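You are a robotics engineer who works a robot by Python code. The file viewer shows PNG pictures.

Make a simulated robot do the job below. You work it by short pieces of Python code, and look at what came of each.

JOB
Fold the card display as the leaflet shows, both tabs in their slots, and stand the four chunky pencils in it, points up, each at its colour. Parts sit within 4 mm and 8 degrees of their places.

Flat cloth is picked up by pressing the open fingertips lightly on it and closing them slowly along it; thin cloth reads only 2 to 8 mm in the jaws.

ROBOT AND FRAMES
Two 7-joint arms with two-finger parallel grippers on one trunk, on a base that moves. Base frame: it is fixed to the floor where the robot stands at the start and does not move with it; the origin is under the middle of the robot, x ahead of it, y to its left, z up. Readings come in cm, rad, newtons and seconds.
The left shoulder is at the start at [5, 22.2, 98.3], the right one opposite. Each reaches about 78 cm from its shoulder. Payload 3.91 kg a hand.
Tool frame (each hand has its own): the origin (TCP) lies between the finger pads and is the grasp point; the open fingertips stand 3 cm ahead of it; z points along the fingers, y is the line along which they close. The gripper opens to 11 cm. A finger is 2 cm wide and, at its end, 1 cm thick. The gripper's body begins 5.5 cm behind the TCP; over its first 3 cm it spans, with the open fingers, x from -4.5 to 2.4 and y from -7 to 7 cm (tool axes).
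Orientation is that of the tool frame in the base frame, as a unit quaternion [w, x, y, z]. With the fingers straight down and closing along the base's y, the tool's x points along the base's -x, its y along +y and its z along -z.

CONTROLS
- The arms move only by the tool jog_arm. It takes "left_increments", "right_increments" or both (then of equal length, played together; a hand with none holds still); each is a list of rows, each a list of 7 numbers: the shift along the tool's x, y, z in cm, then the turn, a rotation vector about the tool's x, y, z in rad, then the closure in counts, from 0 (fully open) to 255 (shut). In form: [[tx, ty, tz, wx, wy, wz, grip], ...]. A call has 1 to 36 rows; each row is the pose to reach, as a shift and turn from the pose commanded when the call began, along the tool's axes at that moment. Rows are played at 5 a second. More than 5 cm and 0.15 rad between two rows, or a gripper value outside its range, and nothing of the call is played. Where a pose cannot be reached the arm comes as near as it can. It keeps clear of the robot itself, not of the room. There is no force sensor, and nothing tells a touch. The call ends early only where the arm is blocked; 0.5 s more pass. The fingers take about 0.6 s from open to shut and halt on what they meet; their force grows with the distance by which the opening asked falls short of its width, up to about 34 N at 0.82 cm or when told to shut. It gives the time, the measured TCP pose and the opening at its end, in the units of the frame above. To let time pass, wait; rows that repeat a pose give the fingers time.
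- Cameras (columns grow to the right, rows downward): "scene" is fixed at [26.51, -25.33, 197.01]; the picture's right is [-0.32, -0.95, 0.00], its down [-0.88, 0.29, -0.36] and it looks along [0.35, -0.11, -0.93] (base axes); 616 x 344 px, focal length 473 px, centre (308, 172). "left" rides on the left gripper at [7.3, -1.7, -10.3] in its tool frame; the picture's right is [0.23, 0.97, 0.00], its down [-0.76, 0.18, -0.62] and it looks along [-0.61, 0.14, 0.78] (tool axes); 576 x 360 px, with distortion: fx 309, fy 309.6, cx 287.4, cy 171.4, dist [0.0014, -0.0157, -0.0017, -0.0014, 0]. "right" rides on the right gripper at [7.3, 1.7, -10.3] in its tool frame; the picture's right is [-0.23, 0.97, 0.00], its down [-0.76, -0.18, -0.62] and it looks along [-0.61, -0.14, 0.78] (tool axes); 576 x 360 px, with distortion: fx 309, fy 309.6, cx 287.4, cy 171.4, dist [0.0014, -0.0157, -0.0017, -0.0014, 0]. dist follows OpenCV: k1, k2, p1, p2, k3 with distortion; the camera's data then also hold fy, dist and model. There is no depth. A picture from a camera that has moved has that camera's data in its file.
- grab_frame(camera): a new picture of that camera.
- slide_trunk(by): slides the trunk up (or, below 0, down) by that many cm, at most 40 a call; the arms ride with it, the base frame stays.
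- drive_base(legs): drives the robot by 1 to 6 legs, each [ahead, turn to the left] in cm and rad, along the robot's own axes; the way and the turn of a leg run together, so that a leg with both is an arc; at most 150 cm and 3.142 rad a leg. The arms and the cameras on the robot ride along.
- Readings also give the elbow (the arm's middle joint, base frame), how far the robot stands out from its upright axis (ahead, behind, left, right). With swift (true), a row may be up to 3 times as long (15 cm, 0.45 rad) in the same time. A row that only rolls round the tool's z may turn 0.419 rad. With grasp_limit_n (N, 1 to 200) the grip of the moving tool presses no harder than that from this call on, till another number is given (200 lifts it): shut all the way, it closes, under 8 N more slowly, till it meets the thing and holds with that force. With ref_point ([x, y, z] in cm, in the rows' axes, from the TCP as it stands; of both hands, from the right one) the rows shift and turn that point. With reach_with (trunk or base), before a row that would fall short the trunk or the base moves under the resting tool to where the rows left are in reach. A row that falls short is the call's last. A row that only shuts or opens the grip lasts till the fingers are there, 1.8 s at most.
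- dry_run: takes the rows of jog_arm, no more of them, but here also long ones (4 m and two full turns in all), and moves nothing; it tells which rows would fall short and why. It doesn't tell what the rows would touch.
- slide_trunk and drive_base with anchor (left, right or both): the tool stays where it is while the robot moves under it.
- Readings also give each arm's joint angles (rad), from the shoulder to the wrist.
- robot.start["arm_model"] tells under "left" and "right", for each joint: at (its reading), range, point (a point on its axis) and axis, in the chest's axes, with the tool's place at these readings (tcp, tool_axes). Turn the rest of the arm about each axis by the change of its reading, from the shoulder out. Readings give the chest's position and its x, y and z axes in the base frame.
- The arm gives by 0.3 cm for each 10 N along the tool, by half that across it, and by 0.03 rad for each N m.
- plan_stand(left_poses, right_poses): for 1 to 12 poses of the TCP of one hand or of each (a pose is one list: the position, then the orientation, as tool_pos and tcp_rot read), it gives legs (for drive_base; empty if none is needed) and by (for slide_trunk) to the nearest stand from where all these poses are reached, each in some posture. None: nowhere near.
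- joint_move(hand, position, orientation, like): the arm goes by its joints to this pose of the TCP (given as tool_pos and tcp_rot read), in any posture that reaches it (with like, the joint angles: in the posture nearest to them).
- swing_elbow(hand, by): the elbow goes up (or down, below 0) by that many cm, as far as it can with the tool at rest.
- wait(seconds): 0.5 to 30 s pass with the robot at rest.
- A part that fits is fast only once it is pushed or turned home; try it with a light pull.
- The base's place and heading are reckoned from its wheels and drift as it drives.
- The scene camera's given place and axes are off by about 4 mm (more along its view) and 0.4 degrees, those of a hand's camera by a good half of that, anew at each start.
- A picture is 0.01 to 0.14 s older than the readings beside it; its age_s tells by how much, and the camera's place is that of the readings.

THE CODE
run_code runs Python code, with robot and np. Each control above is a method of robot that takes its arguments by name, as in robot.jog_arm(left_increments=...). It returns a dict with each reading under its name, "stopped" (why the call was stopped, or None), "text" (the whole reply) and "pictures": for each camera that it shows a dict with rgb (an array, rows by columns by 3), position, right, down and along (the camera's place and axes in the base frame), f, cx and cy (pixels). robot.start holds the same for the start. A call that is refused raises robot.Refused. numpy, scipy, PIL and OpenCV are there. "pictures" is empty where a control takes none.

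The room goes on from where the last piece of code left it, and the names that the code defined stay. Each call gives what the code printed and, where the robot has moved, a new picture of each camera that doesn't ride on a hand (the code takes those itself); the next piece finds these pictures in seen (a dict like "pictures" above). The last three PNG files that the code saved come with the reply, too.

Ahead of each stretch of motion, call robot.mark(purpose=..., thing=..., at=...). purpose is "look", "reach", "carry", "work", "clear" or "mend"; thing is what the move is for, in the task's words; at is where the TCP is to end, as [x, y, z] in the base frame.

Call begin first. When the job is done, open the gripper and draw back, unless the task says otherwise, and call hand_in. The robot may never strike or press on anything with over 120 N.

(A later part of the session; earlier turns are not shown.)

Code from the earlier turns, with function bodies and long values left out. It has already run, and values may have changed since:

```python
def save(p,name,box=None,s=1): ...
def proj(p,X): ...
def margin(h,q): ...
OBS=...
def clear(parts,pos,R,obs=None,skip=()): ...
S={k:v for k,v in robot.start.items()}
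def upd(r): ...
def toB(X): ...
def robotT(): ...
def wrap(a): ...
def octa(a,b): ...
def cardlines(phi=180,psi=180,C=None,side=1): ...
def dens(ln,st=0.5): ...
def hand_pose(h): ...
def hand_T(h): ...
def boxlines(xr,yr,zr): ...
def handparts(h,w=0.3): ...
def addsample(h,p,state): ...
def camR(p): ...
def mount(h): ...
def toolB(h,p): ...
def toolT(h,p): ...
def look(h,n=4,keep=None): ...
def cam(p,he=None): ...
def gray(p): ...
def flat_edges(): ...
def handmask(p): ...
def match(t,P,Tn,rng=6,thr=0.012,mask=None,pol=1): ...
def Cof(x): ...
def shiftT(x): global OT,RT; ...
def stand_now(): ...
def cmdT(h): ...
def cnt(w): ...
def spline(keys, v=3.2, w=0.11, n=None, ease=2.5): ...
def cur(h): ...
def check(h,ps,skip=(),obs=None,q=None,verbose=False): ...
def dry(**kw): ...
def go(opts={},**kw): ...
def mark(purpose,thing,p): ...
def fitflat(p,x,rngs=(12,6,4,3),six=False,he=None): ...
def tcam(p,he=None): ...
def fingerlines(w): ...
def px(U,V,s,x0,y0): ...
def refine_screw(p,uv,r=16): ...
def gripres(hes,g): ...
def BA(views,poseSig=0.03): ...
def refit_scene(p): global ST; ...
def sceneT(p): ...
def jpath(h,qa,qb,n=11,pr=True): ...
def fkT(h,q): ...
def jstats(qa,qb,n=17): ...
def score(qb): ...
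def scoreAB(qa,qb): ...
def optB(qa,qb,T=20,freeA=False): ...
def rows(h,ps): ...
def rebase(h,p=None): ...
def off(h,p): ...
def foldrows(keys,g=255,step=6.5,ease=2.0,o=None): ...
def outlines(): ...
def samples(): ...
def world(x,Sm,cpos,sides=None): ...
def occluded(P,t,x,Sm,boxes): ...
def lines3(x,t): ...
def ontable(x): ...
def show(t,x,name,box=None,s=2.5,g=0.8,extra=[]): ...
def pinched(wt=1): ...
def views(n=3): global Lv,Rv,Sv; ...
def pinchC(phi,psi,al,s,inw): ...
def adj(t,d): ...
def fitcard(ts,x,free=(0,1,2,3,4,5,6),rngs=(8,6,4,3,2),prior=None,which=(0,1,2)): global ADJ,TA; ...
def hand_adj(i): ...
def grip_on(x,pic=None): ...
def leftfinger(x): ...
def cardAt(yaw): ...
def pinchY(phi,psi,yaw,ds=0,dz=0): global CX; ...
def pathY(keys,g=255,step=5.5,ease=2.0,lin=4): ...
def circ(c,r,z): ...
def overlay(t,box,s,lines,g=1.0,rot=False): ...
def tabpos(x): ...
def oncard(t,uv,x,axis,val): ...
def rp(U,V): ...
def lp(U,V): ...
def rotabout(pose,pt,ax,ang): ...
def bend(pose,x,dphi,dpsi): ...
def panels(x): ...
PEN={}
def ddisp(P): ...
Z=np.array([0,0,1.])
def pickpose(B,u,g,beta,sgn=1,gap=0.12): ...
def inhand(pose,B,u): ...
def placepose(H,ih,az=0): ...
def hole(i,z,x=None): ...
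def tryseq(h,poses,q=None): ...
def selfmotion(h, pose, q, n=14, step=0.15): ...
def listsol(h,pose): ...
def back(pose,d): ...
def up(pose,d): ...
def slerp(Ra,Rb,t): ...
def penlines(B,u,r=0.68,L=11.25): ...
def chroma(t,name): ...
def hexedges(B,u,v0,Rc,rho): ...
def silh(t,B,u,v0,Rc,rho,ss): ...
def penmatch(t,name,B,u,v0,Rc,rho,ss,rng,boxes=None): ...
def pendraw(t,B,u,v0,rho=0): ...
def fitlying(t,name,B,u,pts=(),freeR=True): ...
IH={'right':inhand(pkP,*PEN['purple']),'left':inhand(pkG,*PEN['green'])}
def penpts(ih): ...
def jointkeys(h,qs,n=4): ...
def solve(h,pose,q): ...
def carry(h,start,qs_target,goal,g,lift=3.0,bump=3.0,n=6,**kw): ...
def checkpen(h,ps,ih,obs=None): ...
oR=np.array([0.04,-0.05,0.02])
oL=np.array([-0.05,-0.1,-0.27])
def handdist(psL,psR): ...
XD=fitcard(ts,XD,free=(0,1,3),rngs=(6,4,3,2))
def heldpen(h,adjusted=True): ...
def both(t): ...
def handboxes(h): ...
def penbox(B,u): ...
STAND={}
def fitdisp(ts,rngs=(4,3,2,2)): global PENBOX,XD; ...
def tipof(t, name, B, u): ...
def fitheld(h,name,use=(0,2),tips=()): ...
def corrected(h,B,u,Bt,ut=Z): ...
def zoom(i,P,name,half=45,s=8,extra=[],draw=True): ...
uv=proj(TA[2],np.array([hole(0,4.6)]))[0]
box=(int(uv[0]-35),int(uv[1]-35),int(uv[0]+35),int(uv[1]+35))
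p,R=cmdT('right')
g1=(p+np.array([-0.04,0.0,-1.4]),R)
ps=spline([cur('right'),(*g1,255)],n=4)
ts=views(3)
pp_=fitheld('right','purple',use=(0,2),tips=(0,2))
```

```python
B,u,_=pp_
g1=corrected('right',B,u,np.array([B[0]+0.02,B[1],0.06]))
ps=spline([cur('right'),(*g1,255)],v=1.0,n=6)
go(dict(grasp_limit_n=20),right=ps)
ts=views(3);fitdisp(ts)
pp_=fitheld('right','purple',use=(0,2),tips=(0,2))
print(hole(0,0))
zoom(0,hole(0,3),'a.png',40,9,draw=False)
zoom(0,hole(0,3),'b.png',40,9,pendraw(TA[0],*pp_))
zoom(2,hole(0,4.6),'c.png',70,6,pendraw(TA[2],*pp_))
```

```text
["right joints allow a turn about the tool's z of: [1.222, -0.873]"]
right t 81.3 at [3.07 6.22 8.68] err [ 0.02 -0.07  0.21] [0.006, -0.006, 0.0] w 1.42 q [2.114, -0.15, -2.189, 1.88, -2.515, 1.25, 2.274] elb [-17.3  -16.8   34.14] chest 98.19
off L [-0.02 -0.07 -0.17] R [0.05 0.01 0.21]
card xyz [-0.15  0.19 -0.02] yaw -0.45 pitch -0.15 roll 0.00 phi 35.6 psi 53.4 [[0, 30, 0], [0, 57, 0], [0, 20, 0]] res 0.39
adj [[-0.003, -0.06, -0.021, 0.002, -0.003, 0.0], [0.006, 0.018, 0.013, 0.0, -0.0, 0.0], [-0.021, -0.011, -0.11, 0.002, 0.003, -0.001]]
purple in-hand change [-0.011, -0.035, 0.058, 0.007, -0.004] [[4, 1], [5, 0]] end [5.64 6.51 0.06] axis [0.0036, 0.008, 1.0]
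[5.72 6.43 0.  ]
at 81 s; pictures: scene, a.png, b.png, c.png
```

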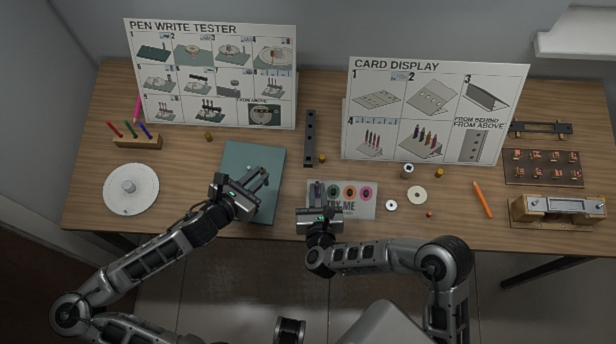

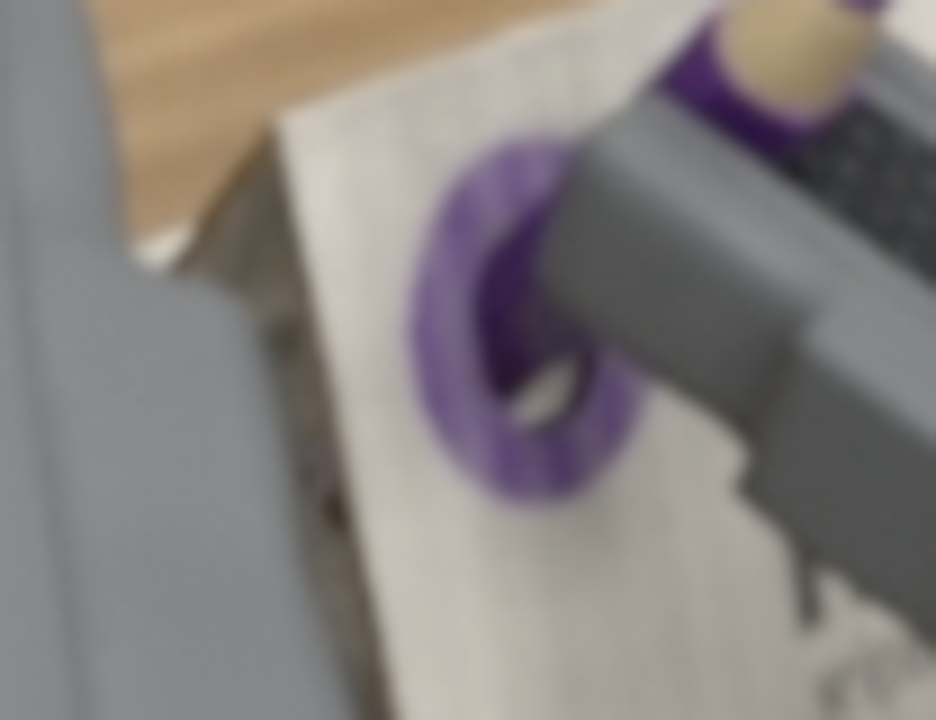

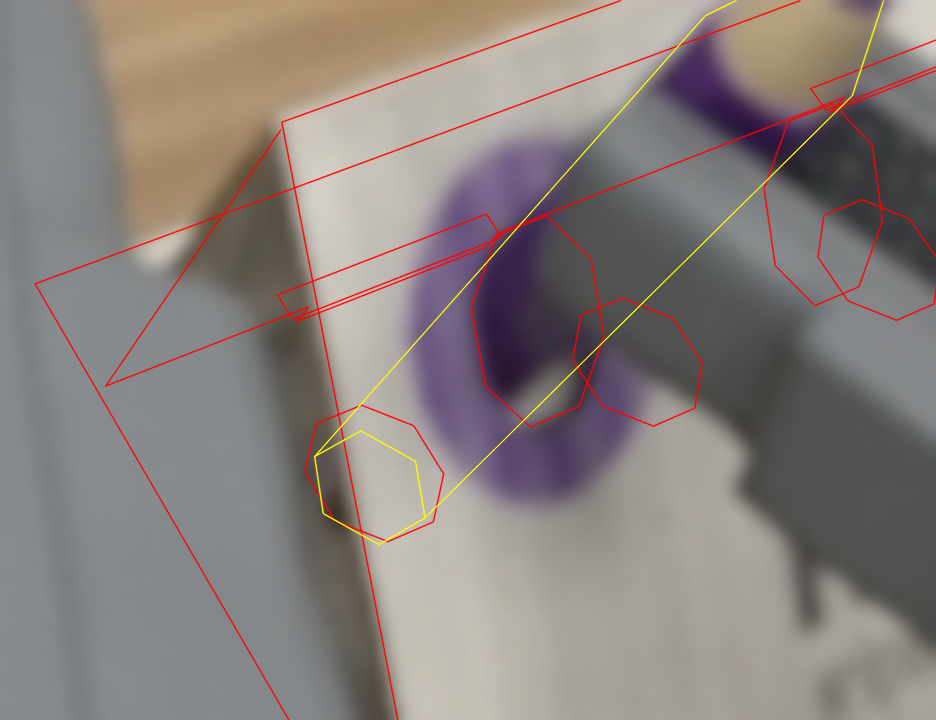

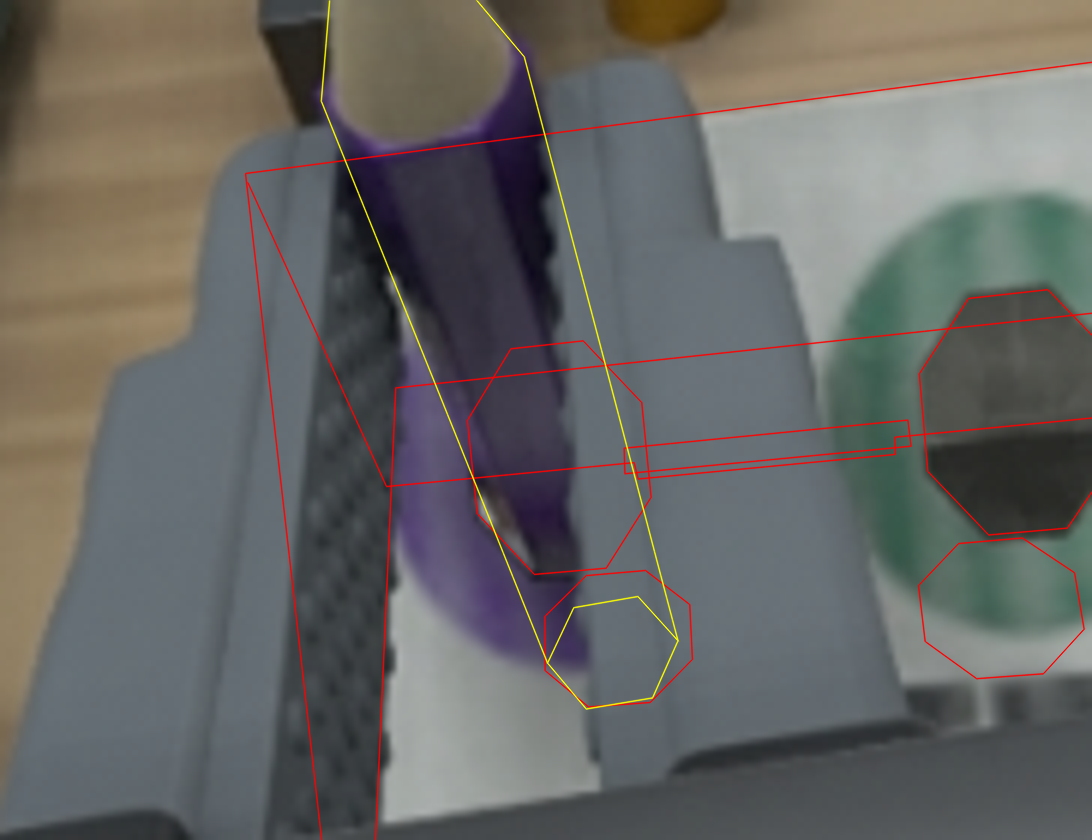

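```python
def penobs(i):
    def f(P):
        c=hole(i,0);r=np.linalg.norm(P[:,:2]-c[:2],axis=1)-np.interp(P[:,2],[9.2,11.3],[.8,.25]);dz=P[:,2]-11.3
        return np.where(dz>0,np.hypot(np.maximum(r,0),dz),r)
    return f
OBS['purple']=penobs(0)
sd=stand_now()
B,u=PEN['orange'];B=B+np.array([0.05,-0.15,0]);B[2]=.65
for beta in (10,14):
    pk=pickpose(B,u,7.6,beta,1)
    print(beta,pk[0],clear(handparts('right',4),*pk,skip=('fing',)),clear(handparts('right',4),*back(pk,5),skip=('fing',)))
    q=solve('right',pk,np.array([1.72,0.35,-2.08,0.5,-1.17,1.65,-0.4]));print(q,margin('right',q).min())
    q=solve('right',up(pk,5),q);print(q,margin('right',q).min(),clear(handparts('right',4),*up(pk,5),skip=('fing',)))
    ih=inhand(pk,B,u)
    for az in (30,45,60,75):
        pl=placepose(hole(2,0),ih,az)
        print(' az',az,pl[0],clear(handparts('right',2.4),*pl,obs=[o for o in OBS if o!='display']),clear(handparts('right',2.4),*pl,obs=['display']))
        if beta==10: listsol('right',pl)
```

```text
10 [  8.99 -36.17   3.24] (2.0, 'cam', 'leafR') (3.9, 'cam', 'leafR')
[ 1.69  0.35 -1.97  0.46 -1.27  1.68 -0.41] 0.3301804386784901
[ 1.75  0.31 -1.9   0.37 -1.34  1.79 -0.46] 0.21904860044127084 (4.6, 'cam', 'leafR')
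 az 30 [ 3.41 -3.24  8.06] (4.6, 'body', 'table') (1.1, 'fing', 'display')
    [ 0.28 -0.04 -0.37  2.1  -2.78  0.99 -0.18] marg 0.08 [-33.38 -18.83  -7.9 ] 12.5
    [ 0.76  0.56 -0.98  2.1   0.15 -0.78 -2.35] marg 0.42 [-26.88 -35.96   1.91] 12.8
    [ 1.93  0.47 -2.3   2.1   2.83  0.88  2.26] marg 0.03 [-19.58 -34.9   28.38] 12.9
 az 45 [ 3.82 -3.78  8.06] (3.9, 'body', 'ring') (0.9, 'fing', 'display')
    [ 0.38  0.06 -0.28  1.98 -2.31  1.04 -0.44] marg 0.46 [-31.19 -22.3   -6.83] 10.5
    [ 1.06  0.75 -1.26  1.98  0.48 -0.36 -2.41] marg 0.53 [-25.86 -40.64   9.26] 11.7
    [ 1.64  0.73 -1.96  1.98  2.65  0.37  2.06] marg 0.21 [-22.86 -40.68  20.95] 11.7
    [ 1.74  0.69 -2.09  1.98 -0.62 -0.41 -0.88] marg 0.48 [-22.32 -39.93  23.25] 11.7
 az 60 [ 4.36 -4.19  8.06] (3.2, 'body', 'ring') (0.7, 'fing', 'display')
    [ 0.48  0.08 -0.2   1.8  -1.95  1.2  -0.72] marg 0.48 [-28.43 -23.29  -5.24] 8.3
    [ 1.14  0.76 -1.3   1.8  -1.15  0.28 -0.74] marg 0.72 [-25.27 -40.94  10.95] 11.3
    [ 1.57  0.75 -1.86  1.8   0.62  0.16 -2.29] marg 0.71 [-23.34 -41.15  19.49] 11.4
    [ 1.72  0.71 -2.06  1.8  -2.05 -0.26  0.46] marg 0.51 [-22.6  -40.29  22.65] 11.4
 az 75 [ 4.98 -4.45  8.06] (3.3, 'body', 'ring') (0.6, 'fing', 'display')
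    [ 0.62  0.06 -0.15  1.54  1.42 -1.42  2.2 ] marg 0.46 [-24.98 -23.26  -2.83] 6.5
    [ 0.63  0.08 -0.18  1.55 -1.7   1.39 -0.93] marg 0.49 [-25.01 -23.97  -2.73] 6.6
    [ 0.86  0.51 -0.77  1.55 -1.16  0.9  -1.01] marg 0.91 [-24.57 -35.37   3.75] 8.9
    [ 1.32  0.7  -1.5   1.54 -0.36  0.59 -1.48] marg 0.97 [-22.77 -39.82  14.39] 9.5
    [ 1.64  0.66 -1.96  1.54  0.28  0.58 -1.94] marg 0.61 [-21.4  -39.16  20.98] 9.5
    [ 1.82  0.57 -2.25  1.54 -2.46 -0.67  0.93] marg 0.31 [-20.38 -37.25  25.33] 9.5
14 [  9.17 -36.11   3.27] (1.0, 'cam', 'leafR') (2.5, 'cam', 'leafR')
IK short 0.40339303722838127 0.005309417146112345
[ 1.61  0.15 -1.97  0.06 -1.31  1.78 -0.6 ] 0.03
IK short 0.7189357194817039 0.008282839125429676
[ 1.7   0.15 -1.9   0.06 -1.39  1.87 -0.61] 0.03 (3.6, 'cam', 'leafR')
 az 30 [ 3.39 -3.26  8.25] (5.2, 'body', 'table') (1.2, 'fing', 'display')
 az 45 [ 3.8  -3.8   8.25] (4.4, 'body', 'ring') (0.9, 'fing', 'display')
 az 60 [ 4.35 -4.21  8.25] (3.8, 'body', 'ring') (0.7, 'fing', 'display')
 az 75 [ 4.98 -4.47  8.25] (3.9, 'body', 'ring') (0.6, 'fing', 'display')
at 81 s; pictures: none, as the robot has not moved
```

```python
PEN['orange']=(B,u)
pkO=pickpose(B,u,7.6,10,1);preO=up(pkO,5)
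qO=solve('right',preO,np.array([1.72,0.35,-2.08,0.5,-1.17,1.65,-0.4]))
c0=cmdT('right');b1=back(c0,3.5);b2=up(back(c0,5),2.5)
q0=solve('right',b2,np.array(S['right_joint angles']))
K=jointkeys('right',[q0,qO],8)
for k in K: print(k[0],k[1][:,2])
g0=cnt(2.6);g1=cnt(4.0)
keys=[(*c0,g0),(*b1,g0)]+[(*k,g0+(g1-g0)*min(1,i/4)) for i,k in enumerate(K)]
keys[-1]=(preO[0]-oR,preO[1],g1)
psR=spline(keys,v=3.4,w=0.125)
check('right',psR,skip=(),verbose=True)
dry(right=psR[:36])
```

```text
[-1.63  5.9  12.68] [ 0.94  0.08 -0.34]
[ 4.1   1.23 13.78] [ 0.91 -0.17 -0.39]
[ 8.31 -4.43 14.13] [ 0.79 -0.38 -0.47]
[ 10.97 -10.5   13.79] [ 0.62 -0.53 -0.58]
[ 12.25 -16.51  12.89] [ 0.41 -0.59 -0.7 ]
[ 12.4  -22.15  11.68] [ 0.2  -0.55 -0.81]
[ 11.73 -27.27  10.38] [ 0.01 -0.44 -0.9 ]
[ 10.53 -31.9    9.18] [-0.11 -0.26 -0.96]
[  8.99 -36.17   8.24] [-0.16 -0.06 -0.98]
[2.38 6.24 8.54] (0.4, 'fing', 'purple') (np.float64(17.4), 'table', 27) [ 2.07 -0.12 -2.15  1.9  -2.53  1.3   2.23]
[0.49 6.08 9.17] (1.6, 'fing', 'purple') (np.float64(18.9), 'table', 27) [ 2.06 -0.09 -2.1   1.97 -2.53  1.37  2.21]
[-1.39  5.95 11.83] (3.9, 'fing', 'purple') (np.float64(22.2), 'table', 27) [ 2.11 -0.05 -2.01  2.04 -2.47  1.42  2.17]
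[ 0.14  4.51 13.36] (2.7, 'fing', 'purple') (np.float64(22.9), 'table', 27) [ 2.13 -0.03 -2.    1.99 -2.39  1.42  2.06]
[ 2.64  2.56 13.64] (1.7, 'fing', 'purple') (np.float64(22.3), 'table', 27) [ 2.13 -0.02 -2.02  1.9  -2.31  1.42  1.94]
[ 4.94  0.31 13.87] (3.1, 'fing', 'purple') (np.float64(20.3), 'purple', 27) [ 2.12 -0.02 -2.04  1.8  -2.24  1.43  1.81]
[ 6.83 -2.09 14.06] (4.0, 'body', 'purple') (np.float64(18.6), 'purple', 27) [ 2.11 -0.   -2.05  1.71 -2.16  1.44  1.68]
[ 8.45 -4.68 14.13] (4.5, 'body', 'purple') (np.float64(17.3), 'purple', 27) [ 2.1   0.01 -2.06  1.62 -2.09  1.45  1.53]
[ 9.77 -7.32 14.03] (5.8, 'fing', 'display') (np.float64(16.4), 'purple', 27) [ 2.08  0.03 -2.06  1.53 -2.02  1.47  1.38]
[ 10.82 -10.    13.83] (6.0, 'fing', 'display') (np.float64(16.3), 'purple', 27) [ 2.05  0.05 -2.06  1.44 -1.95  1.49  1.23]
[ 11.6  -12.75  13.52] (5.1, 'fing', 'tube') (np.float64(17.0), 'purple', 27) [ 2.03  0.08 -2.05  1.34 -1.89  1.52  1.08]
[ 12.14 -15.41  13.09] (3.3, 'fing', 'tube') (np.float64(18.2), 'purple', 27) [ 1.99  0.1  -2.04  1.25 -1.83  1.55  0.93]
[ 12.31 -18.06  12.6 ] (2.6, 'fing', 'tube') (np.float64(20.1), 'purple', 27) [ 1.96  0.13 -2.03  1.16 -1.78  1.58  0.78]
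[ 12.38 -20.59  12.05] (2.7, 'fing', 'tube') (np.float64(20.9), 'display', 27) [ 1.93  0.16 -2.01  1.07 -1.72  1.61  0.62]
[ 12.36 -23.15  11.44] (4.0, 'fing', 'tube') (np.float64(19.7), 'leafR', 27) [ 1.9   0.18 -1.99  0.96 -1.67  1.64  0.46]
[ 12.05 -25.51  10.84] (4.0, 'fing', 'brassR') (np.float64(18.7), 'leafR', 27) [ 1.87  0.2  -1.97  0.86 -1.63  1.67  0.31]
[ 11.61 -27.89  10.22] (3.4, 'fing', 'brassR') (np.float64(17.8), 'leafR', 27) [ 1.84  0.23 -1.94  0.77 -1.58  1.7   0.15]
[ 11.07 -30.09   9.64] (3.6, 'fing', 'brassR') (np.float64(17.2), 'leafR', 27) [ 1.81  0.25 -1.91  0.66 -1.54  1.74 -0.  ]
[ 10.39 -32.33   9.08] (4.3, 'cam', 'leafR') (np.float64(17.0), 'leafR', 27) [ 1.78  0.28 -1.87  0.57 -1.49  1.76 -0.16]
[  9.62 -34.51   8.57] (4.4, 'cam', 'leafR') (np.float64(17.1), 'leafR', 27) [ 1.75  0.31 -1.83  0.49 -1.45  1.78 -0.31]
[  9.12 -35.73   8.31] (4.6, 'cam', 'leafR') (np.float64(17.2), 'leafR', 27) [ 1.74  0.32 -1.81  0.42 -1.43  1.8  -0.41]
[  8.95 -36.12   8.22] (4.4, 'fing', 'press') (np.float64(17.3), 'leafR', 27) [ 1.73  0.33 -1.8   0.39 -1.43  1.8  -0.45]
right 22 rows; hand (0.4, 'fing', 'purple') @ 0 arm (np.float64(16.3), 'purple', 27) ikerr 0.00 marg 0.20 q [ 1.73  0.33 -1.8   0.39 -1.43  1.8  -0.45]
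every row is in reach
at 81 s; pictures: scene
```

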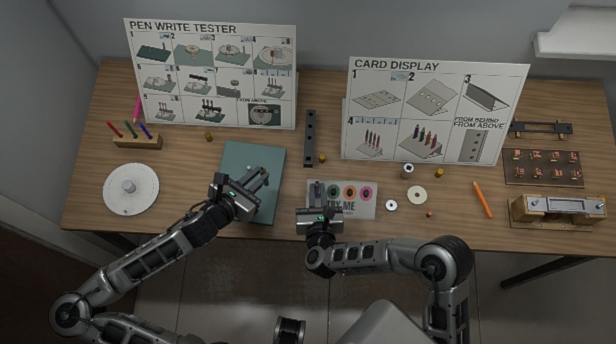

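```python
xs=[-1.63,-0.9,0.9,3.0,5.0,6.7,8.0,8.8,None];zs=[12.3,13.6,14.0,13.9,13.3,12.3,11.0,9.6,None]
keys=[(*c0,g0),(*b1,g0)]+[(np.array([xs[i],k[0][1],zs[i]]) if xs[i] is not None else k[0],k[1],g0+(g1-g0)*min(1,i/4)) for i,k in enumerate(K)]
keys[-1]=(preO[0]-oR,preO[1],g1)
psR=spline(keys,v=3.4,w=0.125)
check('right',psR,skip=());print([clear(handparts('right',11*(1-g/255)),p,R) for p,R,g in psR[:10]])
mark('clear','purple pencil',b1[0])
go(right=[(*c0,g0)])
STAND['purple']=(hole(0,0),Z.copy());del IH['right']
mark('reach','orange pencil',pkO[0])
go(right=psR)
ts=views(3);fitdisp(ts)
zoom(0,hole(0,5),'a.png',75,5,pendraw(TA[0],hole(0,0),Z,np.array([0,1.,0])))
save(overlay(ts[2],None,2,pendraw(ts[2],*PEN['orange'],np.cross(PEN['orange'][1],Z)),0.8),'b.png')
```

```text
right 22 rows; hand (0.4, 'fing', 'purple') @ 0 arm (np.float64(17.3), 'leafR', 27) ikerr 0.00 marg 0.21 q [ 1.74  0.32 -1.85  0.39 -1.38  1.79 -0.45]
[(0.4, 'fing', 'purple'), (1.6, 'fing', 'purple'), (4.0, 'fing', 'purple'), (4.1, 'fing', 'purple'), (4.1, 'fing', 'purple'), (5.2, 'fing', 'purple'), (7.1, 'fing', 'purple'), (6.6, 'fing', 'display'), (5.9, 'fing', 'display'), (5.3, 'fing', 'display')]
["right joints allow a turn about the tool's z of: [1.222, -0.873]"]
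right t 81.9 at [3.06 6.23 8.64] err [ 0.01 -0.07  0.17] [0.005, 0.002, 0.003] w 2.55 q [2.112, -0.148, -2.187, 1.88, -2.512, 1.246, 2.269] elb [-17.47 -16.9   34.36] chest 98.19
["right joints allow a turn about the tool's z of: [3.491, -2.443]"]
right t 86.6 at [  8.92 -36.22   8.09] err [-0.03 -0.09 -0.13] [0.007, 0.002, 0.005] w 3.96 q [1.784, 0.33, -2.051, 0.428, -1.187, 1.749, -0.45] elb [-16.49 -30.97  25.34] chest 98.29
off L [-0.01 -0.07 -0.15] R [-0.15 -0.02 -0.12]
card xyz [-0.16  0.17 -0.02] yaw -0.29 pitch -0.15 roll 0.00 phi 35.6 psi 53.4 [[0, 43, 0], [0, 63, 0], [0, 0, 0]] res 0.38
adj [[0.007, -0.08, -0.018, 0.002, -0.003, -0.0], [-0.002, 0.02, 0.015, 0.0, -0.0, 0.0], [0.0, 0.0, 0.0, 0.0, 0.0, 0.0]]
at 87 s; pictures: scene, a.png, b.png
```

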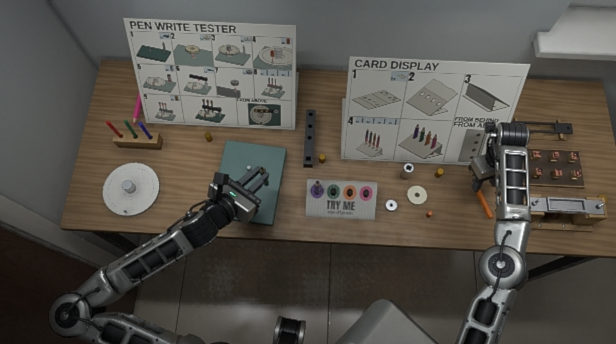

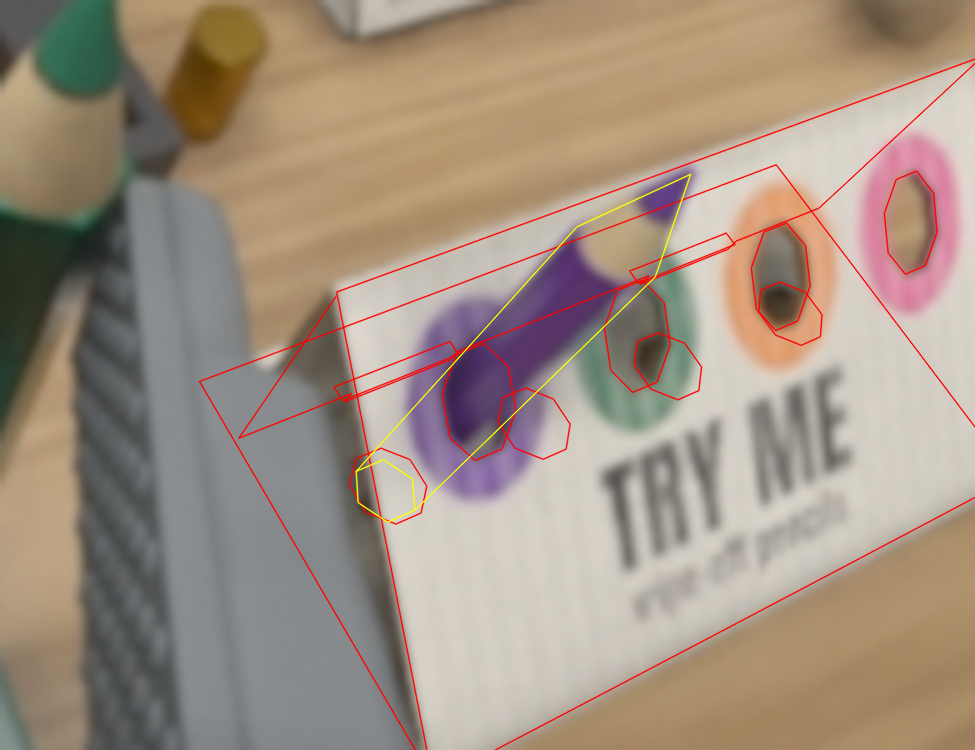

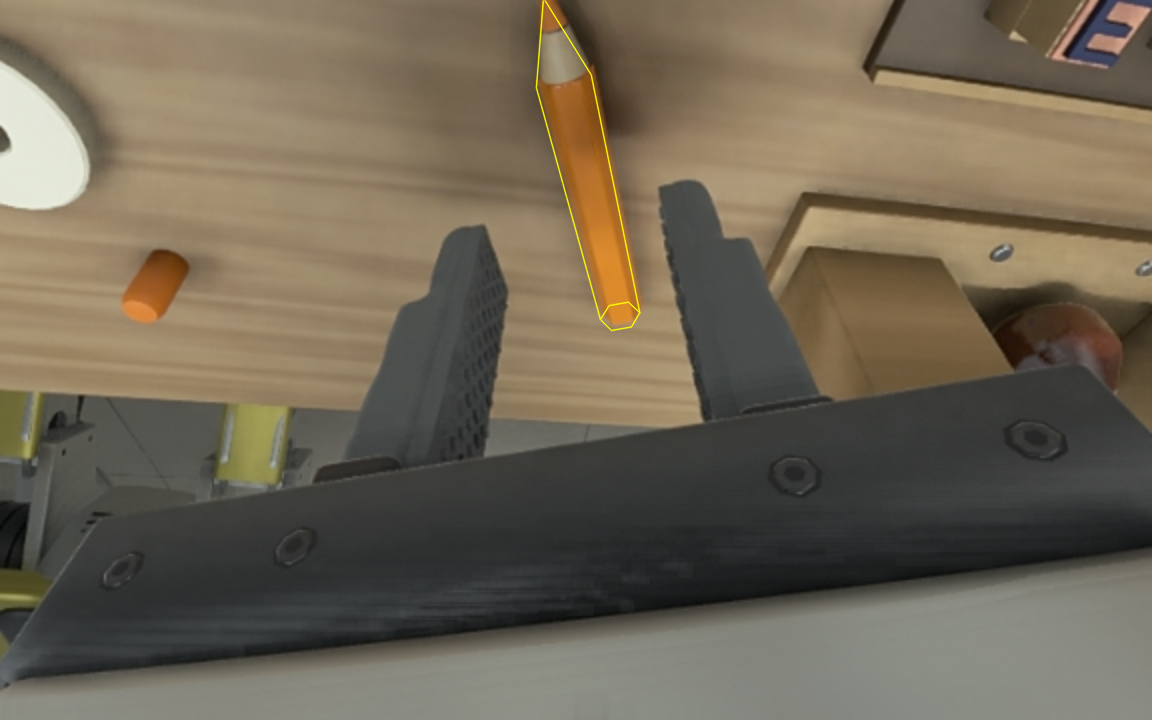

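```python
Bo,uo=fitlying(ts[2],'orange',*PEN['orange'],[('end',px(621.5,326,2,0,0))],freeR=False)
print(Bo,uo,PEN['orange'])
pkO=pickpose(Bo,uo,7.6,10,1)
print(pkO[0],[(n,clear({n:X},*pkO,obs=[o for o in OBS if o!='table'])) for n,X in handparts('right',4).items()])
print('hand now',hand_T('right')[0],toolT('right',Rv)[0],cmdT('right')[0])
save(overlay(ts[2],(230,0,370,180),5,pendraw(ts[2],Bo,uo,np.cross(uo,Z)),0.8),'b.png')
```

```text
orange [1.591, -39.01, 0.353, 0.751, 11.3] [25, 25] 0.22
[  1.59 -39.01   0.65] [0.94 0.35 0.  ] (array([  1.43, -38.98,   0.65]), array([0.94, 0.35, 0.  ]))
[  9.15 -36.22   3.24] [('fing', (4.4, 'fing', 'press')), ('body', (3.1, 'body', 'press')), ('cam', (1.9, 'cam', 'leafR')), ('wrist', (8.3, 'wrist', 'press'))]
hand now [  8.92 -36.22   8.09] [  8.79 -36.15   8.1 ] [  8.95 -36.12   8.22]
at 87 s; pictures: b.png
```

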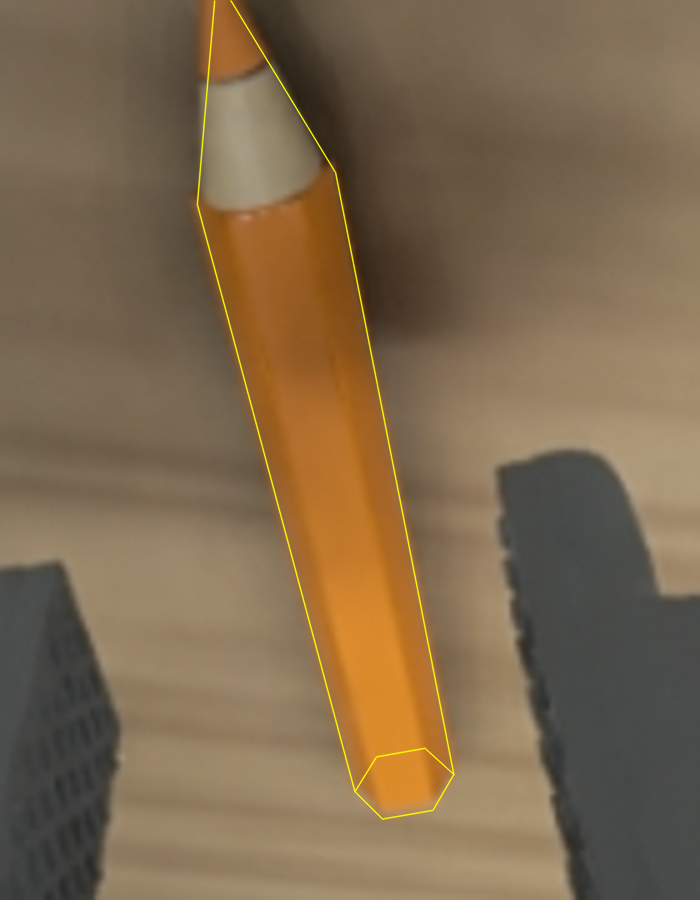

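```python
PEN['orange']=(Bo,uo)
oRn=toolT('right',Rv)[0]-cmdT('right')[0];print(oRn)
tg=(pkO[0]-oRn*np.array([1,1,0.8]),pkO[1])
ps=spline([cur('right'),(*tg,cnt(3.0))],v=1.6)
mark('reach','orange pencil',pkO[0])
go(right=ps)
Rv=look('right',3);print(toolT('right',Rv)[0],pkO[0])
B2,u2=fitlying(cam(Rv),'orange',Bo,uo,[],freeR=False)
print(inhand(toolT('right',Rv),B2,u2))
save(overlay(cam(Rv),None,2,pendraw(cam(Rv),B2,u2,np.cross(u2,Z)),0.8),'b.png')
```

```text
[-0.15 -0.02 -0.12]
["right joints allow a turn about the tool's z of: [3.491, -2.443]"]
right t 88.4 at [  9.4  -36.17   3.33] err [ 0.09  0.03 -0.01] [0.004, 0.003, -0.001] w 3.05 q [1.691, 0.318, -2.044, 0.401, -1.196, 1.672, -0.445] elb [-15.87 -30.62  22.89] chest 98.29
[  9.3  -36.3    3.26] [  9.15 -36.22   3.24]
orange [1.659, -39.198, 0.362, 0.75, 11.3] [25, 23] 0.19
(array([-7.59,  0.1 ,  3.99]), array([ 0.98, -0.01, -0.17]))
at 88 s; pictures: scene, b.png
```

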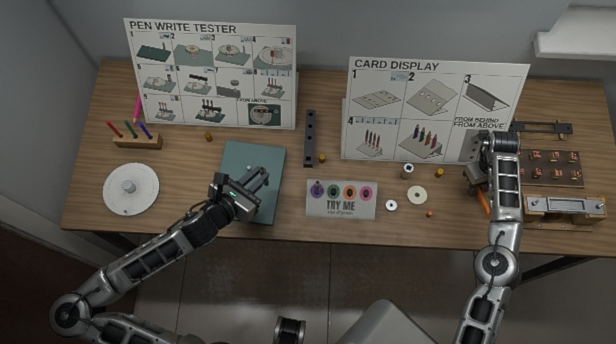

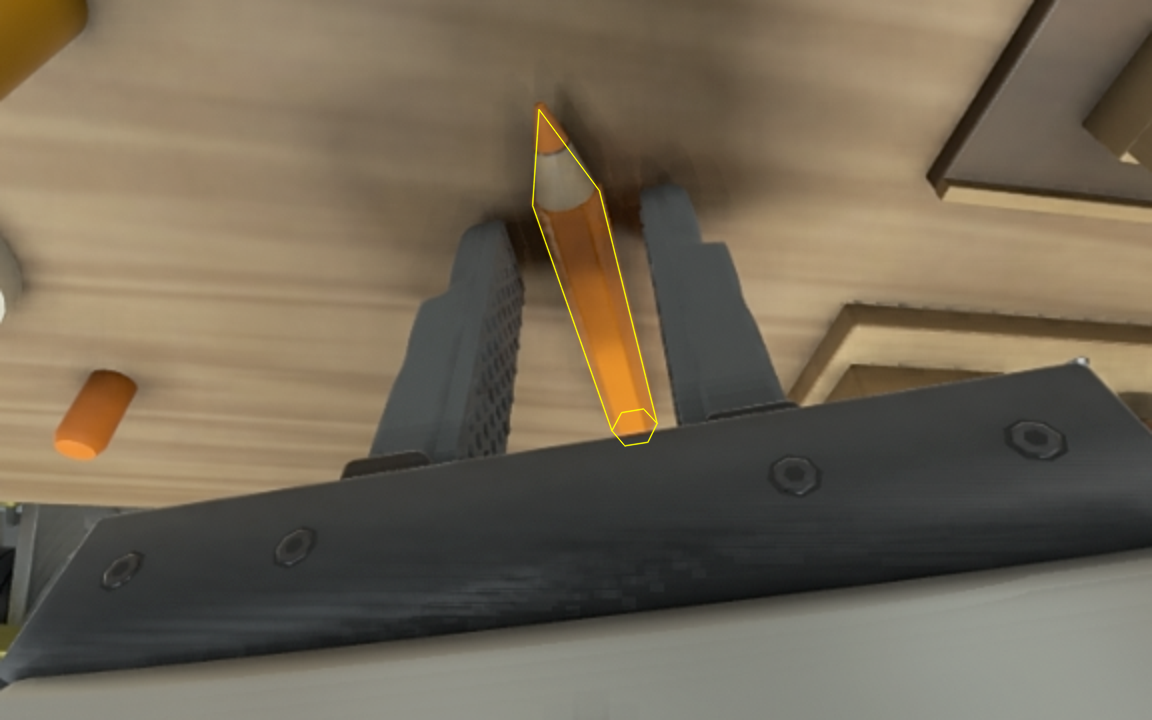

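```python
go(dict(grasp_limit_n=20),right=[(*cmdT('right'),255)])
Rv=look('right',3)
B3,u3=fitlying(cam(Rv),'orange',B2+0.08*u2,u2,[],freeR=False)
e,ut=inhand(toolT('right',Rv),B3,u3);print(e,ut)
e[1]=0;ut[1]=0;ut/=np.linalg.norm(ut);IH['right']=(e,ut)
save(overlay(cam(Rv),(200,30,400,240),4,pendraw(cam(Rv),B3,u3,np.cross(u3,Z)),0.8),'b.png')
# plans
ihO=IH['right']
waitO=placepose(np.array([7.0,-11.0,8.5]),ihO,62)
print(waitO[0]);listsol('right',waitO)
hovG=placepose(hole(1,5.9),IH['left'],-15);print(hovG[0]);listsol('left',hovG)
endG=placepose(hole(1,0),IH['left'],-15);print(clear(handparts('left',2.4),*endG,obs=['display']),clear(handparts('left',2.4),*endG,obs=[o for o in OBS if o!='display']))
```

```text
["right joints allow a turn about the tool's z of: [3.491, -2.443]"]
right t 89.5 at [  9.41 -36.17   3.33] err [ 0.1   0.03 -0.01] [0.004, 0.003, -0.001] w 1.44 q [1.691, 0.318, -2.046, 0.401, -1.196, 1.672, -0.445] elb [-15.87 -30.62  22.89] chest 98.29
orange [2.154, -38.897, 0.343, 0.75, 11.3] [14, 1] 0.23
[-7.04 -0.    3.9 ] [ 0.98  0.01 -0.17]
[  5.77 -13.31  16.11]
    [-0.9   2.48  0.53  1.69 -2.15 -0.7   0.89] marg 0.08 [-26.17 -39.17  33.9 ] 17.5
    [ 0.72  0.16  0.01  1.69 -1.79  1.47 -0.68] marg 0.54 [-23.57 -26.89  -0.62] 11.4
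    [ 0.87  0.67 -0.55  1.69 -1.3   0.93 -0.7 ] marg 0.83 [-26.69 -39.31   5.91] 15.0
    [ 1.6   0.94 -1.63  1.69 -0.29  0.49 -1.33] marg 0.83 [-27.81 -44.56  20.55] 16.8
    [ 1.96  0.87 -2.13  1.69  0.37  0.5  -1.83] marg 0.43 [-27.39 -43.37  26.87] 17.3
    [ 2.08  0.81 -2.31  1.69 -2.53 -0.55  1.13] marg 0.25 [-27.06 -42.29  29.39] 17.5
[ 3.14  2.92 14.72]
    [ 0.51 -0.3  -0.4   2.21  2.79  1.66  0.08] marg 0.08 [-23.72  13.21  -3.61] 14.6
    [ 0.88  0.27 -0.78  2.21  0.09 -1.76 -2.36] marg 0.25 [-13.64  28.15   2.71] 7.4
    [ 2.    0.54 -1.9   2.21 -2.5   1.34  1.79] marg 0.30 [-11.68  35.1   30.62] 19.4
(1.8, 'fing', 'display') (0.9, 'fing', 'purple')
at 90 s; pictures: scene, b.png
```

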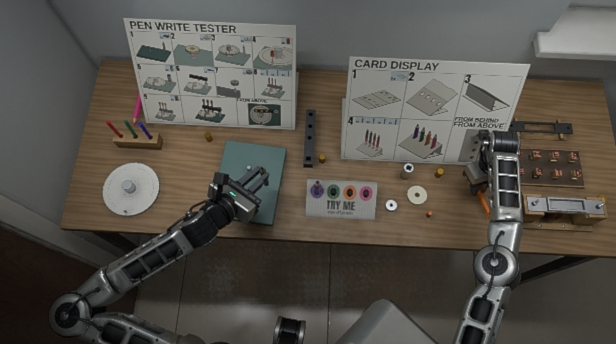

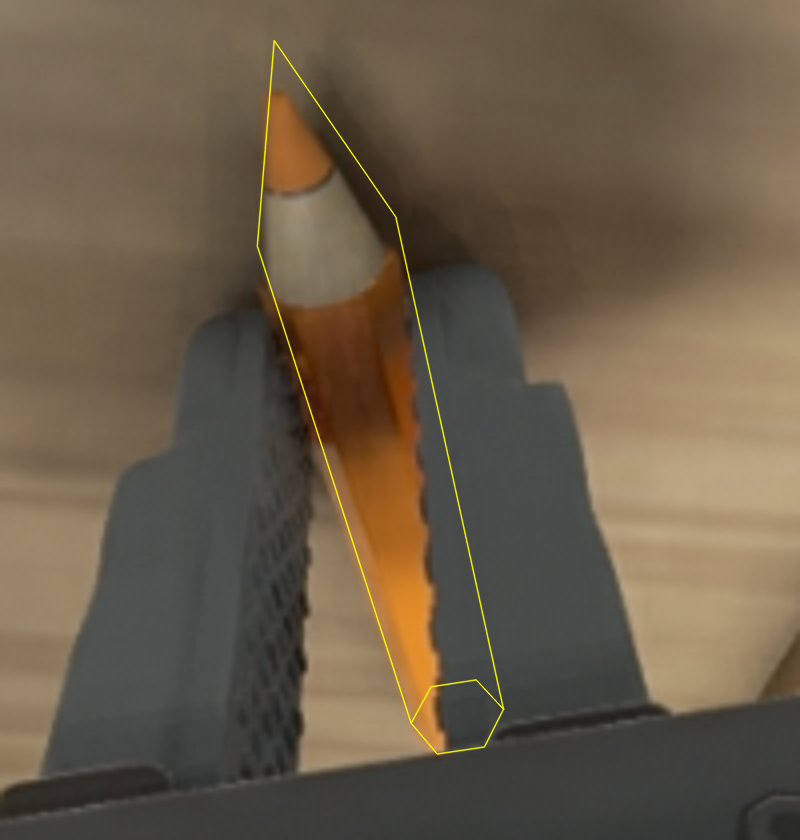

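```python
B3,u3=fitlying(cam(Rv),'orange',B2+0.08*u2,u2,[('tip',px(277,91,4,200,30))],freeR=False)
e,ut=inhand(toolT('right',Rv),B3,u3);print(e,ut)
e[1]=0;ut[1]=0;ut/=np.linalg.norm(ut);IH['right']=ihO=(e,ut)
waitO=placepose(np.array([7.0,-11.0,8.0]),ihO,62)
qW=solve('right',waitO,np.array([1.6,0.94,-1.63,1.69,-0.29,0.49,-1.33]))
kR=carry('right',cmdT('right'),[qW],None,255,lift=3.5,bump=3.0,n=6)
for k in kR:print(k[0],k[0]+k[1]@ihO[0])
psR=spline(kR,v=3.2,w=0.12);check('right',psR);checkpen('right',psR,ihO)
ihG=IH['left'];c=cmdT('left');e0=c[0]+c[1]@ihG[0];print(e0)
way=[((4.2,14.0,8.0),-30),((1.9,8.5,7.6),-25),((2.2,4.5,7.2),-19),((4.4,2.5,6.8),-16)]
hovG=placepose(hole(1,5.75)-oL,ihG,-15)
kL=[(*c,255)]+[(*placepose(np.array(p),ihG,a),255) for p,a in way]+[(*hovG,255)]
psL=spline(kL,v=2.4,w=0.1);check('left',psL,verbose=True);checkpen('left',psL,ihG)
n=max(len(psL),len(psR));psL=spline(kL,n=n);psR=spline(kR,n=n);print(n,handdist(psL,psR))
dry(left=psL,right=psR)
```

```text
orange [1.713, -39.089, 0.355, 0.75, 11.3] [14, 0] 0.11
[-7.51  0.03  3.98] [ 0.98 -0.   -0.17]
[  9.3  -36.2    3.34] [  1.71 -39.     0.72]
[  9.3  -36.2    6.84] [  1.71 -39.     4.22]
[ 11.36 -31.96   5.33] [  5.13 -35.62   0.84]
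[ 12.23 -26.88   5.67] [  7.64 -30.25  -0.65]
[ 11.96 -21.92   7.55] [  9.07 -24.12  -0.14]
[ 10.69 -17.82  10.35] [  9.39 -18.41   1.96]
[  8.58 -14.96  13.38] [  8.67 -13.93   4.94]
[  5.77 -13.31  16.09] [  7. -11.   8.]
right 19 rows; hand (-0.3, 'fing', 'brassR') @ 8 arm (np.float64(14.6), 'press', 22) ikerr 0.00 marg 0.28 q [ 1.22  0.9  -1.12  1.69 -0.82  0.61 -0.94]
  pencil [(0.7, 'table'), (2.8, 'table'), (0.6, 'table'), (-0.6, 'table'), (-1.4, 'table'), (-0.8, 'table'), (-0.1, 'disc'), (1.4, 'tube'), (2.6, 'display'), (2.5, 'display')]
[ 5.5 19.5  8.5]
[ 3.23 20.5  17.28] (5.0, 'body', 'post') (np.float64(19.1), 'post', 27) [ 1.78  1.44 -1.59  2.31  1.09 -0.71 -2.43]
[ 2.97 19.21 17.16] (4.7, 'body', 'post') (np.float64(18.7), 'post', 27) [ 1.77  1.4  -1.57  2.33  1.01 -0.74 -2.34]
[ 2.45 17.09 16.97] (4.3, 'body', 'post') (np.float64(18.4), 'post', 27) [ 1.75  1.33 -1.56  2.37  0.9  -0.82 -2.19]
[ 1.82 14.99 16.8 ] (4.7, 'body', 'post') (np.float64(18.5), 'post', 27) [ 1.74  1.25 -1.55  2.4   0.81 -0.92 -2.06]
[ 0.83 13.04 16.66] (5.7, 'body', 'post') (np.float64(19.3), 'post', 27) [ 1.73  1.17 -1.53  2.44  0.74 -1.03 -1.95]
[-0.17 11.09 16.53] (5.7, 'fing', 'purple') (np.float64(20.2), 'post', 26) [ 1.72  1.07 -1.53  2.47  0.69 -1.15 -1.84]
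[-0.47  8.94 16.37] (5.0, 'fing', 'purple') (np.float64(20.1), 'post', 23) [ 1.71  0.94 -1.53  2.46  0.65 -1.28 -1.75]
[-0.39  6.76 16.18] (4.3, 'fing', 'purple') (np.float64(19.4), 'post', 21) [ 1.71  0.8  -1.54  2.42  0.61 -1.41 -1.66]
[ 0.02  4.65 15.94] (4.1, 'fing', 'purple') (np.float64(18.4), 'post', 19) [ 1.72  0.68 -1.56  2.36  0.59 -1.5  -1.6 ]
[ 1.69  3.29 15.67] (3.7, 'fing', 'purple') (np.float64(17.3), 'post', 19) [ 1.71  0.61 -1.57  2.27  0.58 -1.51 -1.58]
[ 2.83  3.04 15.09] (3.2, 'fing', 'purple') (np.float64(16.6), 'post', 19) [ 1.7   0.59 -1.59  2.23  0.56 -1.49 -1.58]
[ 3.19  3.02 14.84] (3.1, 'fing', 'purple') (np.float64(16.4), 'post', 19) [ 1.7   0.59 -1.6   2.21  0.55 -1.49 -1.58]
left 12 rows; hand (3.1, 'fing', 'purple') @ 11 arm (np.float64(16.4), 'post', 19) ikerr 0.00 marg 0.05 q [ 1.7   0.59 -1.6   2.21  0.55 -1.49 -1.58]
  pencil [(4.5, 'post'), (6.3, 'post'), (4.0, 'display'), (2.6, 'purple'), (2.6, 'purple'), (1.4, 'display')]
19 11.29105934433764
every row is in reach
at 90 s; pictures: scene
```

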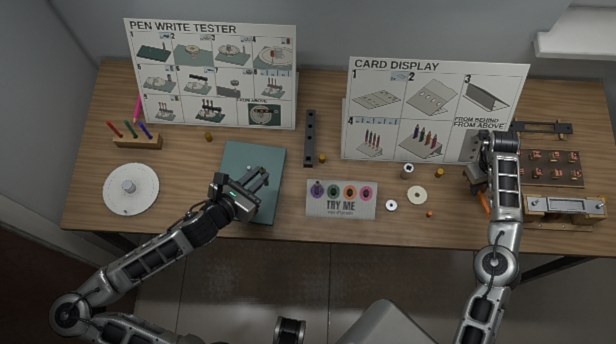

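```python
ends=[None,None,(3.6,-35.0,6.0),(5.0,-30,7.4),(6.0,-24.3,8.3),(6.6,-18.7,8.6),(6.9,-14.2,8.4),None]
kR2=[(k if e is None else (np.array(e)-k[1]@ihO[0],k[1],255)) for k,e in zip(kR,ends)]
way=[((4.7,14.0,8.0),-30),((2.7,9.0,7.6),-25),((2.6,4.8,7.2),-19),((4.4,2.6,6.8),-16)]
kL=[(*c,255)]+[(*placepose(np.array(p),ihG,a),255) for p,a in way]+[(*hovG,255)]
psR=spline(kR2,v=3.2,w=0.12);psL=spline(kL,n=len(psR))
check('right',psR,verbose=True);checkpen('right',psR,ihO);check('left',psL);checkpen('left',psL,ihG);print(handdist(psL,psR))
dry(left=psL,right=psR)
```

```text
[  9.3  -36.2    3.97] (0.8, 'fing', 'table') (np.float64(14.8), 'leafR', 27) [ 1.7   0.32 -2.01  0.4  -1.24  1.69 -0.44]
[  9.3  -36.2    5.83] (2.7, 'fing', 'table') (np.float64(15.7), 'leafR', 27) [ 1.72  0.31 -1.97  0.37 -1.27  1.73 -0.46]
[  9.43 -35.38   8.32] (4.7, 'cam', 'leafR') (np.float64(17.4), 'leafR', 27) [ 1.76  0.33 -1.92  0.42 -1.27  1.75 -0.47]
[  9.63 -33.87   9.2 ] (5.8, 'cam', 'leafR') (np.float64(18.5), 'leafR', 27) [ 1.79  0.39 -1.87  0.55 -1.25  1.72 -0.48]
[  9.79 -32.33   9.91] (6.4, 'fing', 'brassR') (np.float64(19.5), 'leafR', 27) [ 1.8   0.44 -1.81  0.64 -1.23  1.69 -0.5 ]
[  9.82 -30.76  10.91] (6.3, 'fing', 'brassR') (np.float64(20.6), 'leafR', 27) [ 1.81  0.49 -1.76  0.73 -1.19  1.65 -0.52]
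[  9.76 -29.2   12.03] (6.8, 'fing', 'brassR') (np.float64(21.6), 'press', 20) [ 1.81  0.53 -1.71  0.81 -1.16  1.62 -0.55]
[  9.66 -27.63  13.1 ] (7.6, 'fing', 'brassR') (np.float64(21.8), 'press', 20) [ 1.81  0.57 -1.66  0.88 -1.12  1.57 -0.57]
[  9.53 -26.    14.08] (8.3, 'fing', 'brassR') (np.float64(21.8), 'press', 20) [ 1.8   0.61 -1.61  0.96 -1.08  1.52 -0.59]
[  9.3  -24.36  14.99] (8.5, 'fing', 'tube') (np.float64(21.7), 'press', 20) [ 1.78  0.65 -1.56  1.03 -1.04  1.46 -0.61]
[  9.   -22.71  15.76] (8.3, 'fing', 'tube') (np.float64(21.4), 'press', 20) [ 1.75  0.69 -1.51  1.12 -1.01  1.39 -0.64]
[  8.67 -21.05  16.34] (8.2, 'fing', 'tube') (np.float64(20.8), 'press', 21) [ 1.71  0.73 -1.46  1.2  -0.97  1.3  -0.66]
[  8.27 -19.42  16.81] (8.5, 'fing', 'tube') (np.float64(20.2), 'press', 21) [ 1.66  0.77 -1.41  1.29 -0.94  1.2  -0.69]
[  7.83 -17.89  16.98] (8.9, 'fing', 'tube') (np.float64(19.3), 'press', 22) [ 1.6   0.81 -1.37  1.37 -0.9   1.09 -0.73]
[  7.34 -16.5   16.94] (9.3, 'fing', 'tube') (np.float64(18.3), 'press', 22) [ 1.53  0.84 -1.32  1.46 -0.87  0.97 -0.77]
[  6.81 -15.23  16.84] (9.6, 'fing', 'display') (np.float64(17.4), 'press', 23) [ 1.45  0.87 -1.27  1.54 -0.84  0.84 -0.83]
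[  6.25 -14.1   16.52] (9.1, 'fing', 'display') (np.float64(16.6), 'press', 23) [ 1.35  0.9  -1.22  1.63 -0.8   0.71 -0.91]
[  5.89 -13.5   16.2 ] (8.8, 'fing', 'display') (np.float64(16.2), 'press', 23) [ 1.28  0.91 -1.18  1.67 -0.78  0.63 -0.96]
[  5.77 -13.31  16.09] (8.7, 'fing', 'display') (np.float64(16.1), 'press', 24) [ 1.26  0.91 -1.17  1.69 -0.77  0.6  -0.97]
right 19 rows; hand (0.8, 'fing', 'table') @ 0 arm (np.float64(14.8), 'leafR', 27) ikerr 0.00 marg 0.25 q [ 1.26  0.91 -1.17  1.69 -0.77  0.6  -0.97]
  pencil [(0.7, 'table'), (4.6, 'press'), (5.1, 'table'), (6.0, 'table'), (6.9, 'table'), (7.0, 'peg'), (5.8, 'tube'), (4.7, 'tube'), (3.5, 'display'), (2.5, 'display')]
left 19 rows; hand (3.1, 'fing', 'purple') @ 18 arm (np.float64(16.3), 'post', 19) ikerr 0.00 marg 0.07 q [ 1.7   0.59 -1.59  2.21  0.55 -1.49 -1.58]
  pencil [(4.5, 'post'), (5.4, 'post'), (5.6, 'display'), (3.6, 'display'), (3.3, 'purple'), (2.1, 'purple'), (1.6, 'purple'), (2.3, 'purple'), (1.9, 'display'), (1.0, 'display')]
11.29105934433764
every row is in reach
at 90 s; pictures: scene
```

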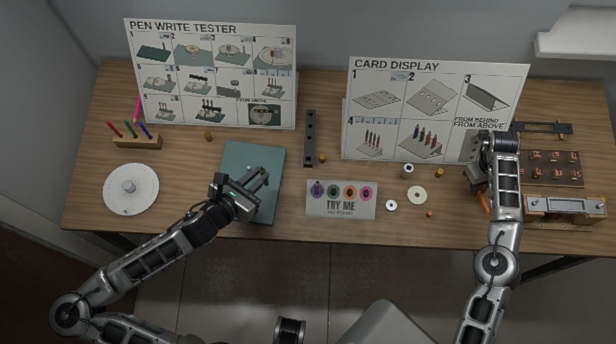

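```python
mark('carry','green pencil and orange pencil',endG[0])
go(dict(grasp_limit_n=20),left=psL,right=psR)
ts=views(3);fitdisp(ts)
gg_=fitheld('left','green',use=(0,2),tips=(0,2))
oo_=fitheld('right','orange',use=(0,2),tips=(2,))
print(hole(1,0))
save(overlay(TA[2],None,2,[(l,(255,0,0)) for l in lines3(XD,TA[2])]+pendraw(TA[2],*gg_)+pendraw(TA[2],*oo_),0.8),'a.png')
save(overlay(TA[0],None,2,[(l,(255,0,0)) for l in lines3(XD,TA[0])]+pendraw(TA[0],*gg_)+pendraw(TA[0],*oo_),0.8),'b.png')
zoom(2,hole(1,6),'c.png',45,8,pendraw(TA[2],*gg_))
```

```text
["left joints allow a turn about the tool's z of: [2.269, -5.411]", "right joints allow a turn about the tool's z of: [5.236, -2.269]"]
left t 93.7 at [ 3.17  2.89 14.69] err [-0.02 -0.13 -0.15] [-0.004, 0.003, -0.004] w 1.44 q [1.754, 0.59, -1.663, 2.215, 0.56, -1.452, -1.529] elb [-10.31  36.12  25.26] chest 98.47
right t 93.7 at [  5.88 -13.36  16.24] err [ 0.11 -0.05  0.15] [0.001, -0.001, -0.002] w 1.44 q [1.365, 0.935, -1.323, 1.693, -0.623, 0.546, -1.079] elb [-27.85 -44.32  16.87] chest 98.47
off L [ 0.04 -0.08 -0.08] R [0.08 0.01 0.01]
card xyz [-0.16  0.17 -0.02] yaw -0.33 pitch -0.15 roll 0.00 phi 35.6 psi 53.4 [[0, 22, 0], [0, 39, 0], [0, 13, 0]] res 0.22
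adj [[0.018, -0.014, -0.025, 0.0, -0.001, -0.0], [0.005, 0.002, 0.009, 0.0, -0.0, 0.0], [-0.036, 0.006, -0.008, -0.001, 0.001, 0.001]]
green in-hand change [-0.062, -0.056, -0.167, 0.016, 0.006] [[0, 7], [18, 30]] end [5.62 2.36 5.75] axis [0.0158, -0.0075, 0.9998]
orange in-hand change [-0.009, 0.11, -0.05, -0.001, -0.027] [[25, 13], [19, 0]] end [  7.3  -11.13   7.95] axis [-0.0241, 0.0109, 0.9996]
[5.67 2.23 0.  ]
at 94 s; pictures: scene, a.png, b.png, c.png
```

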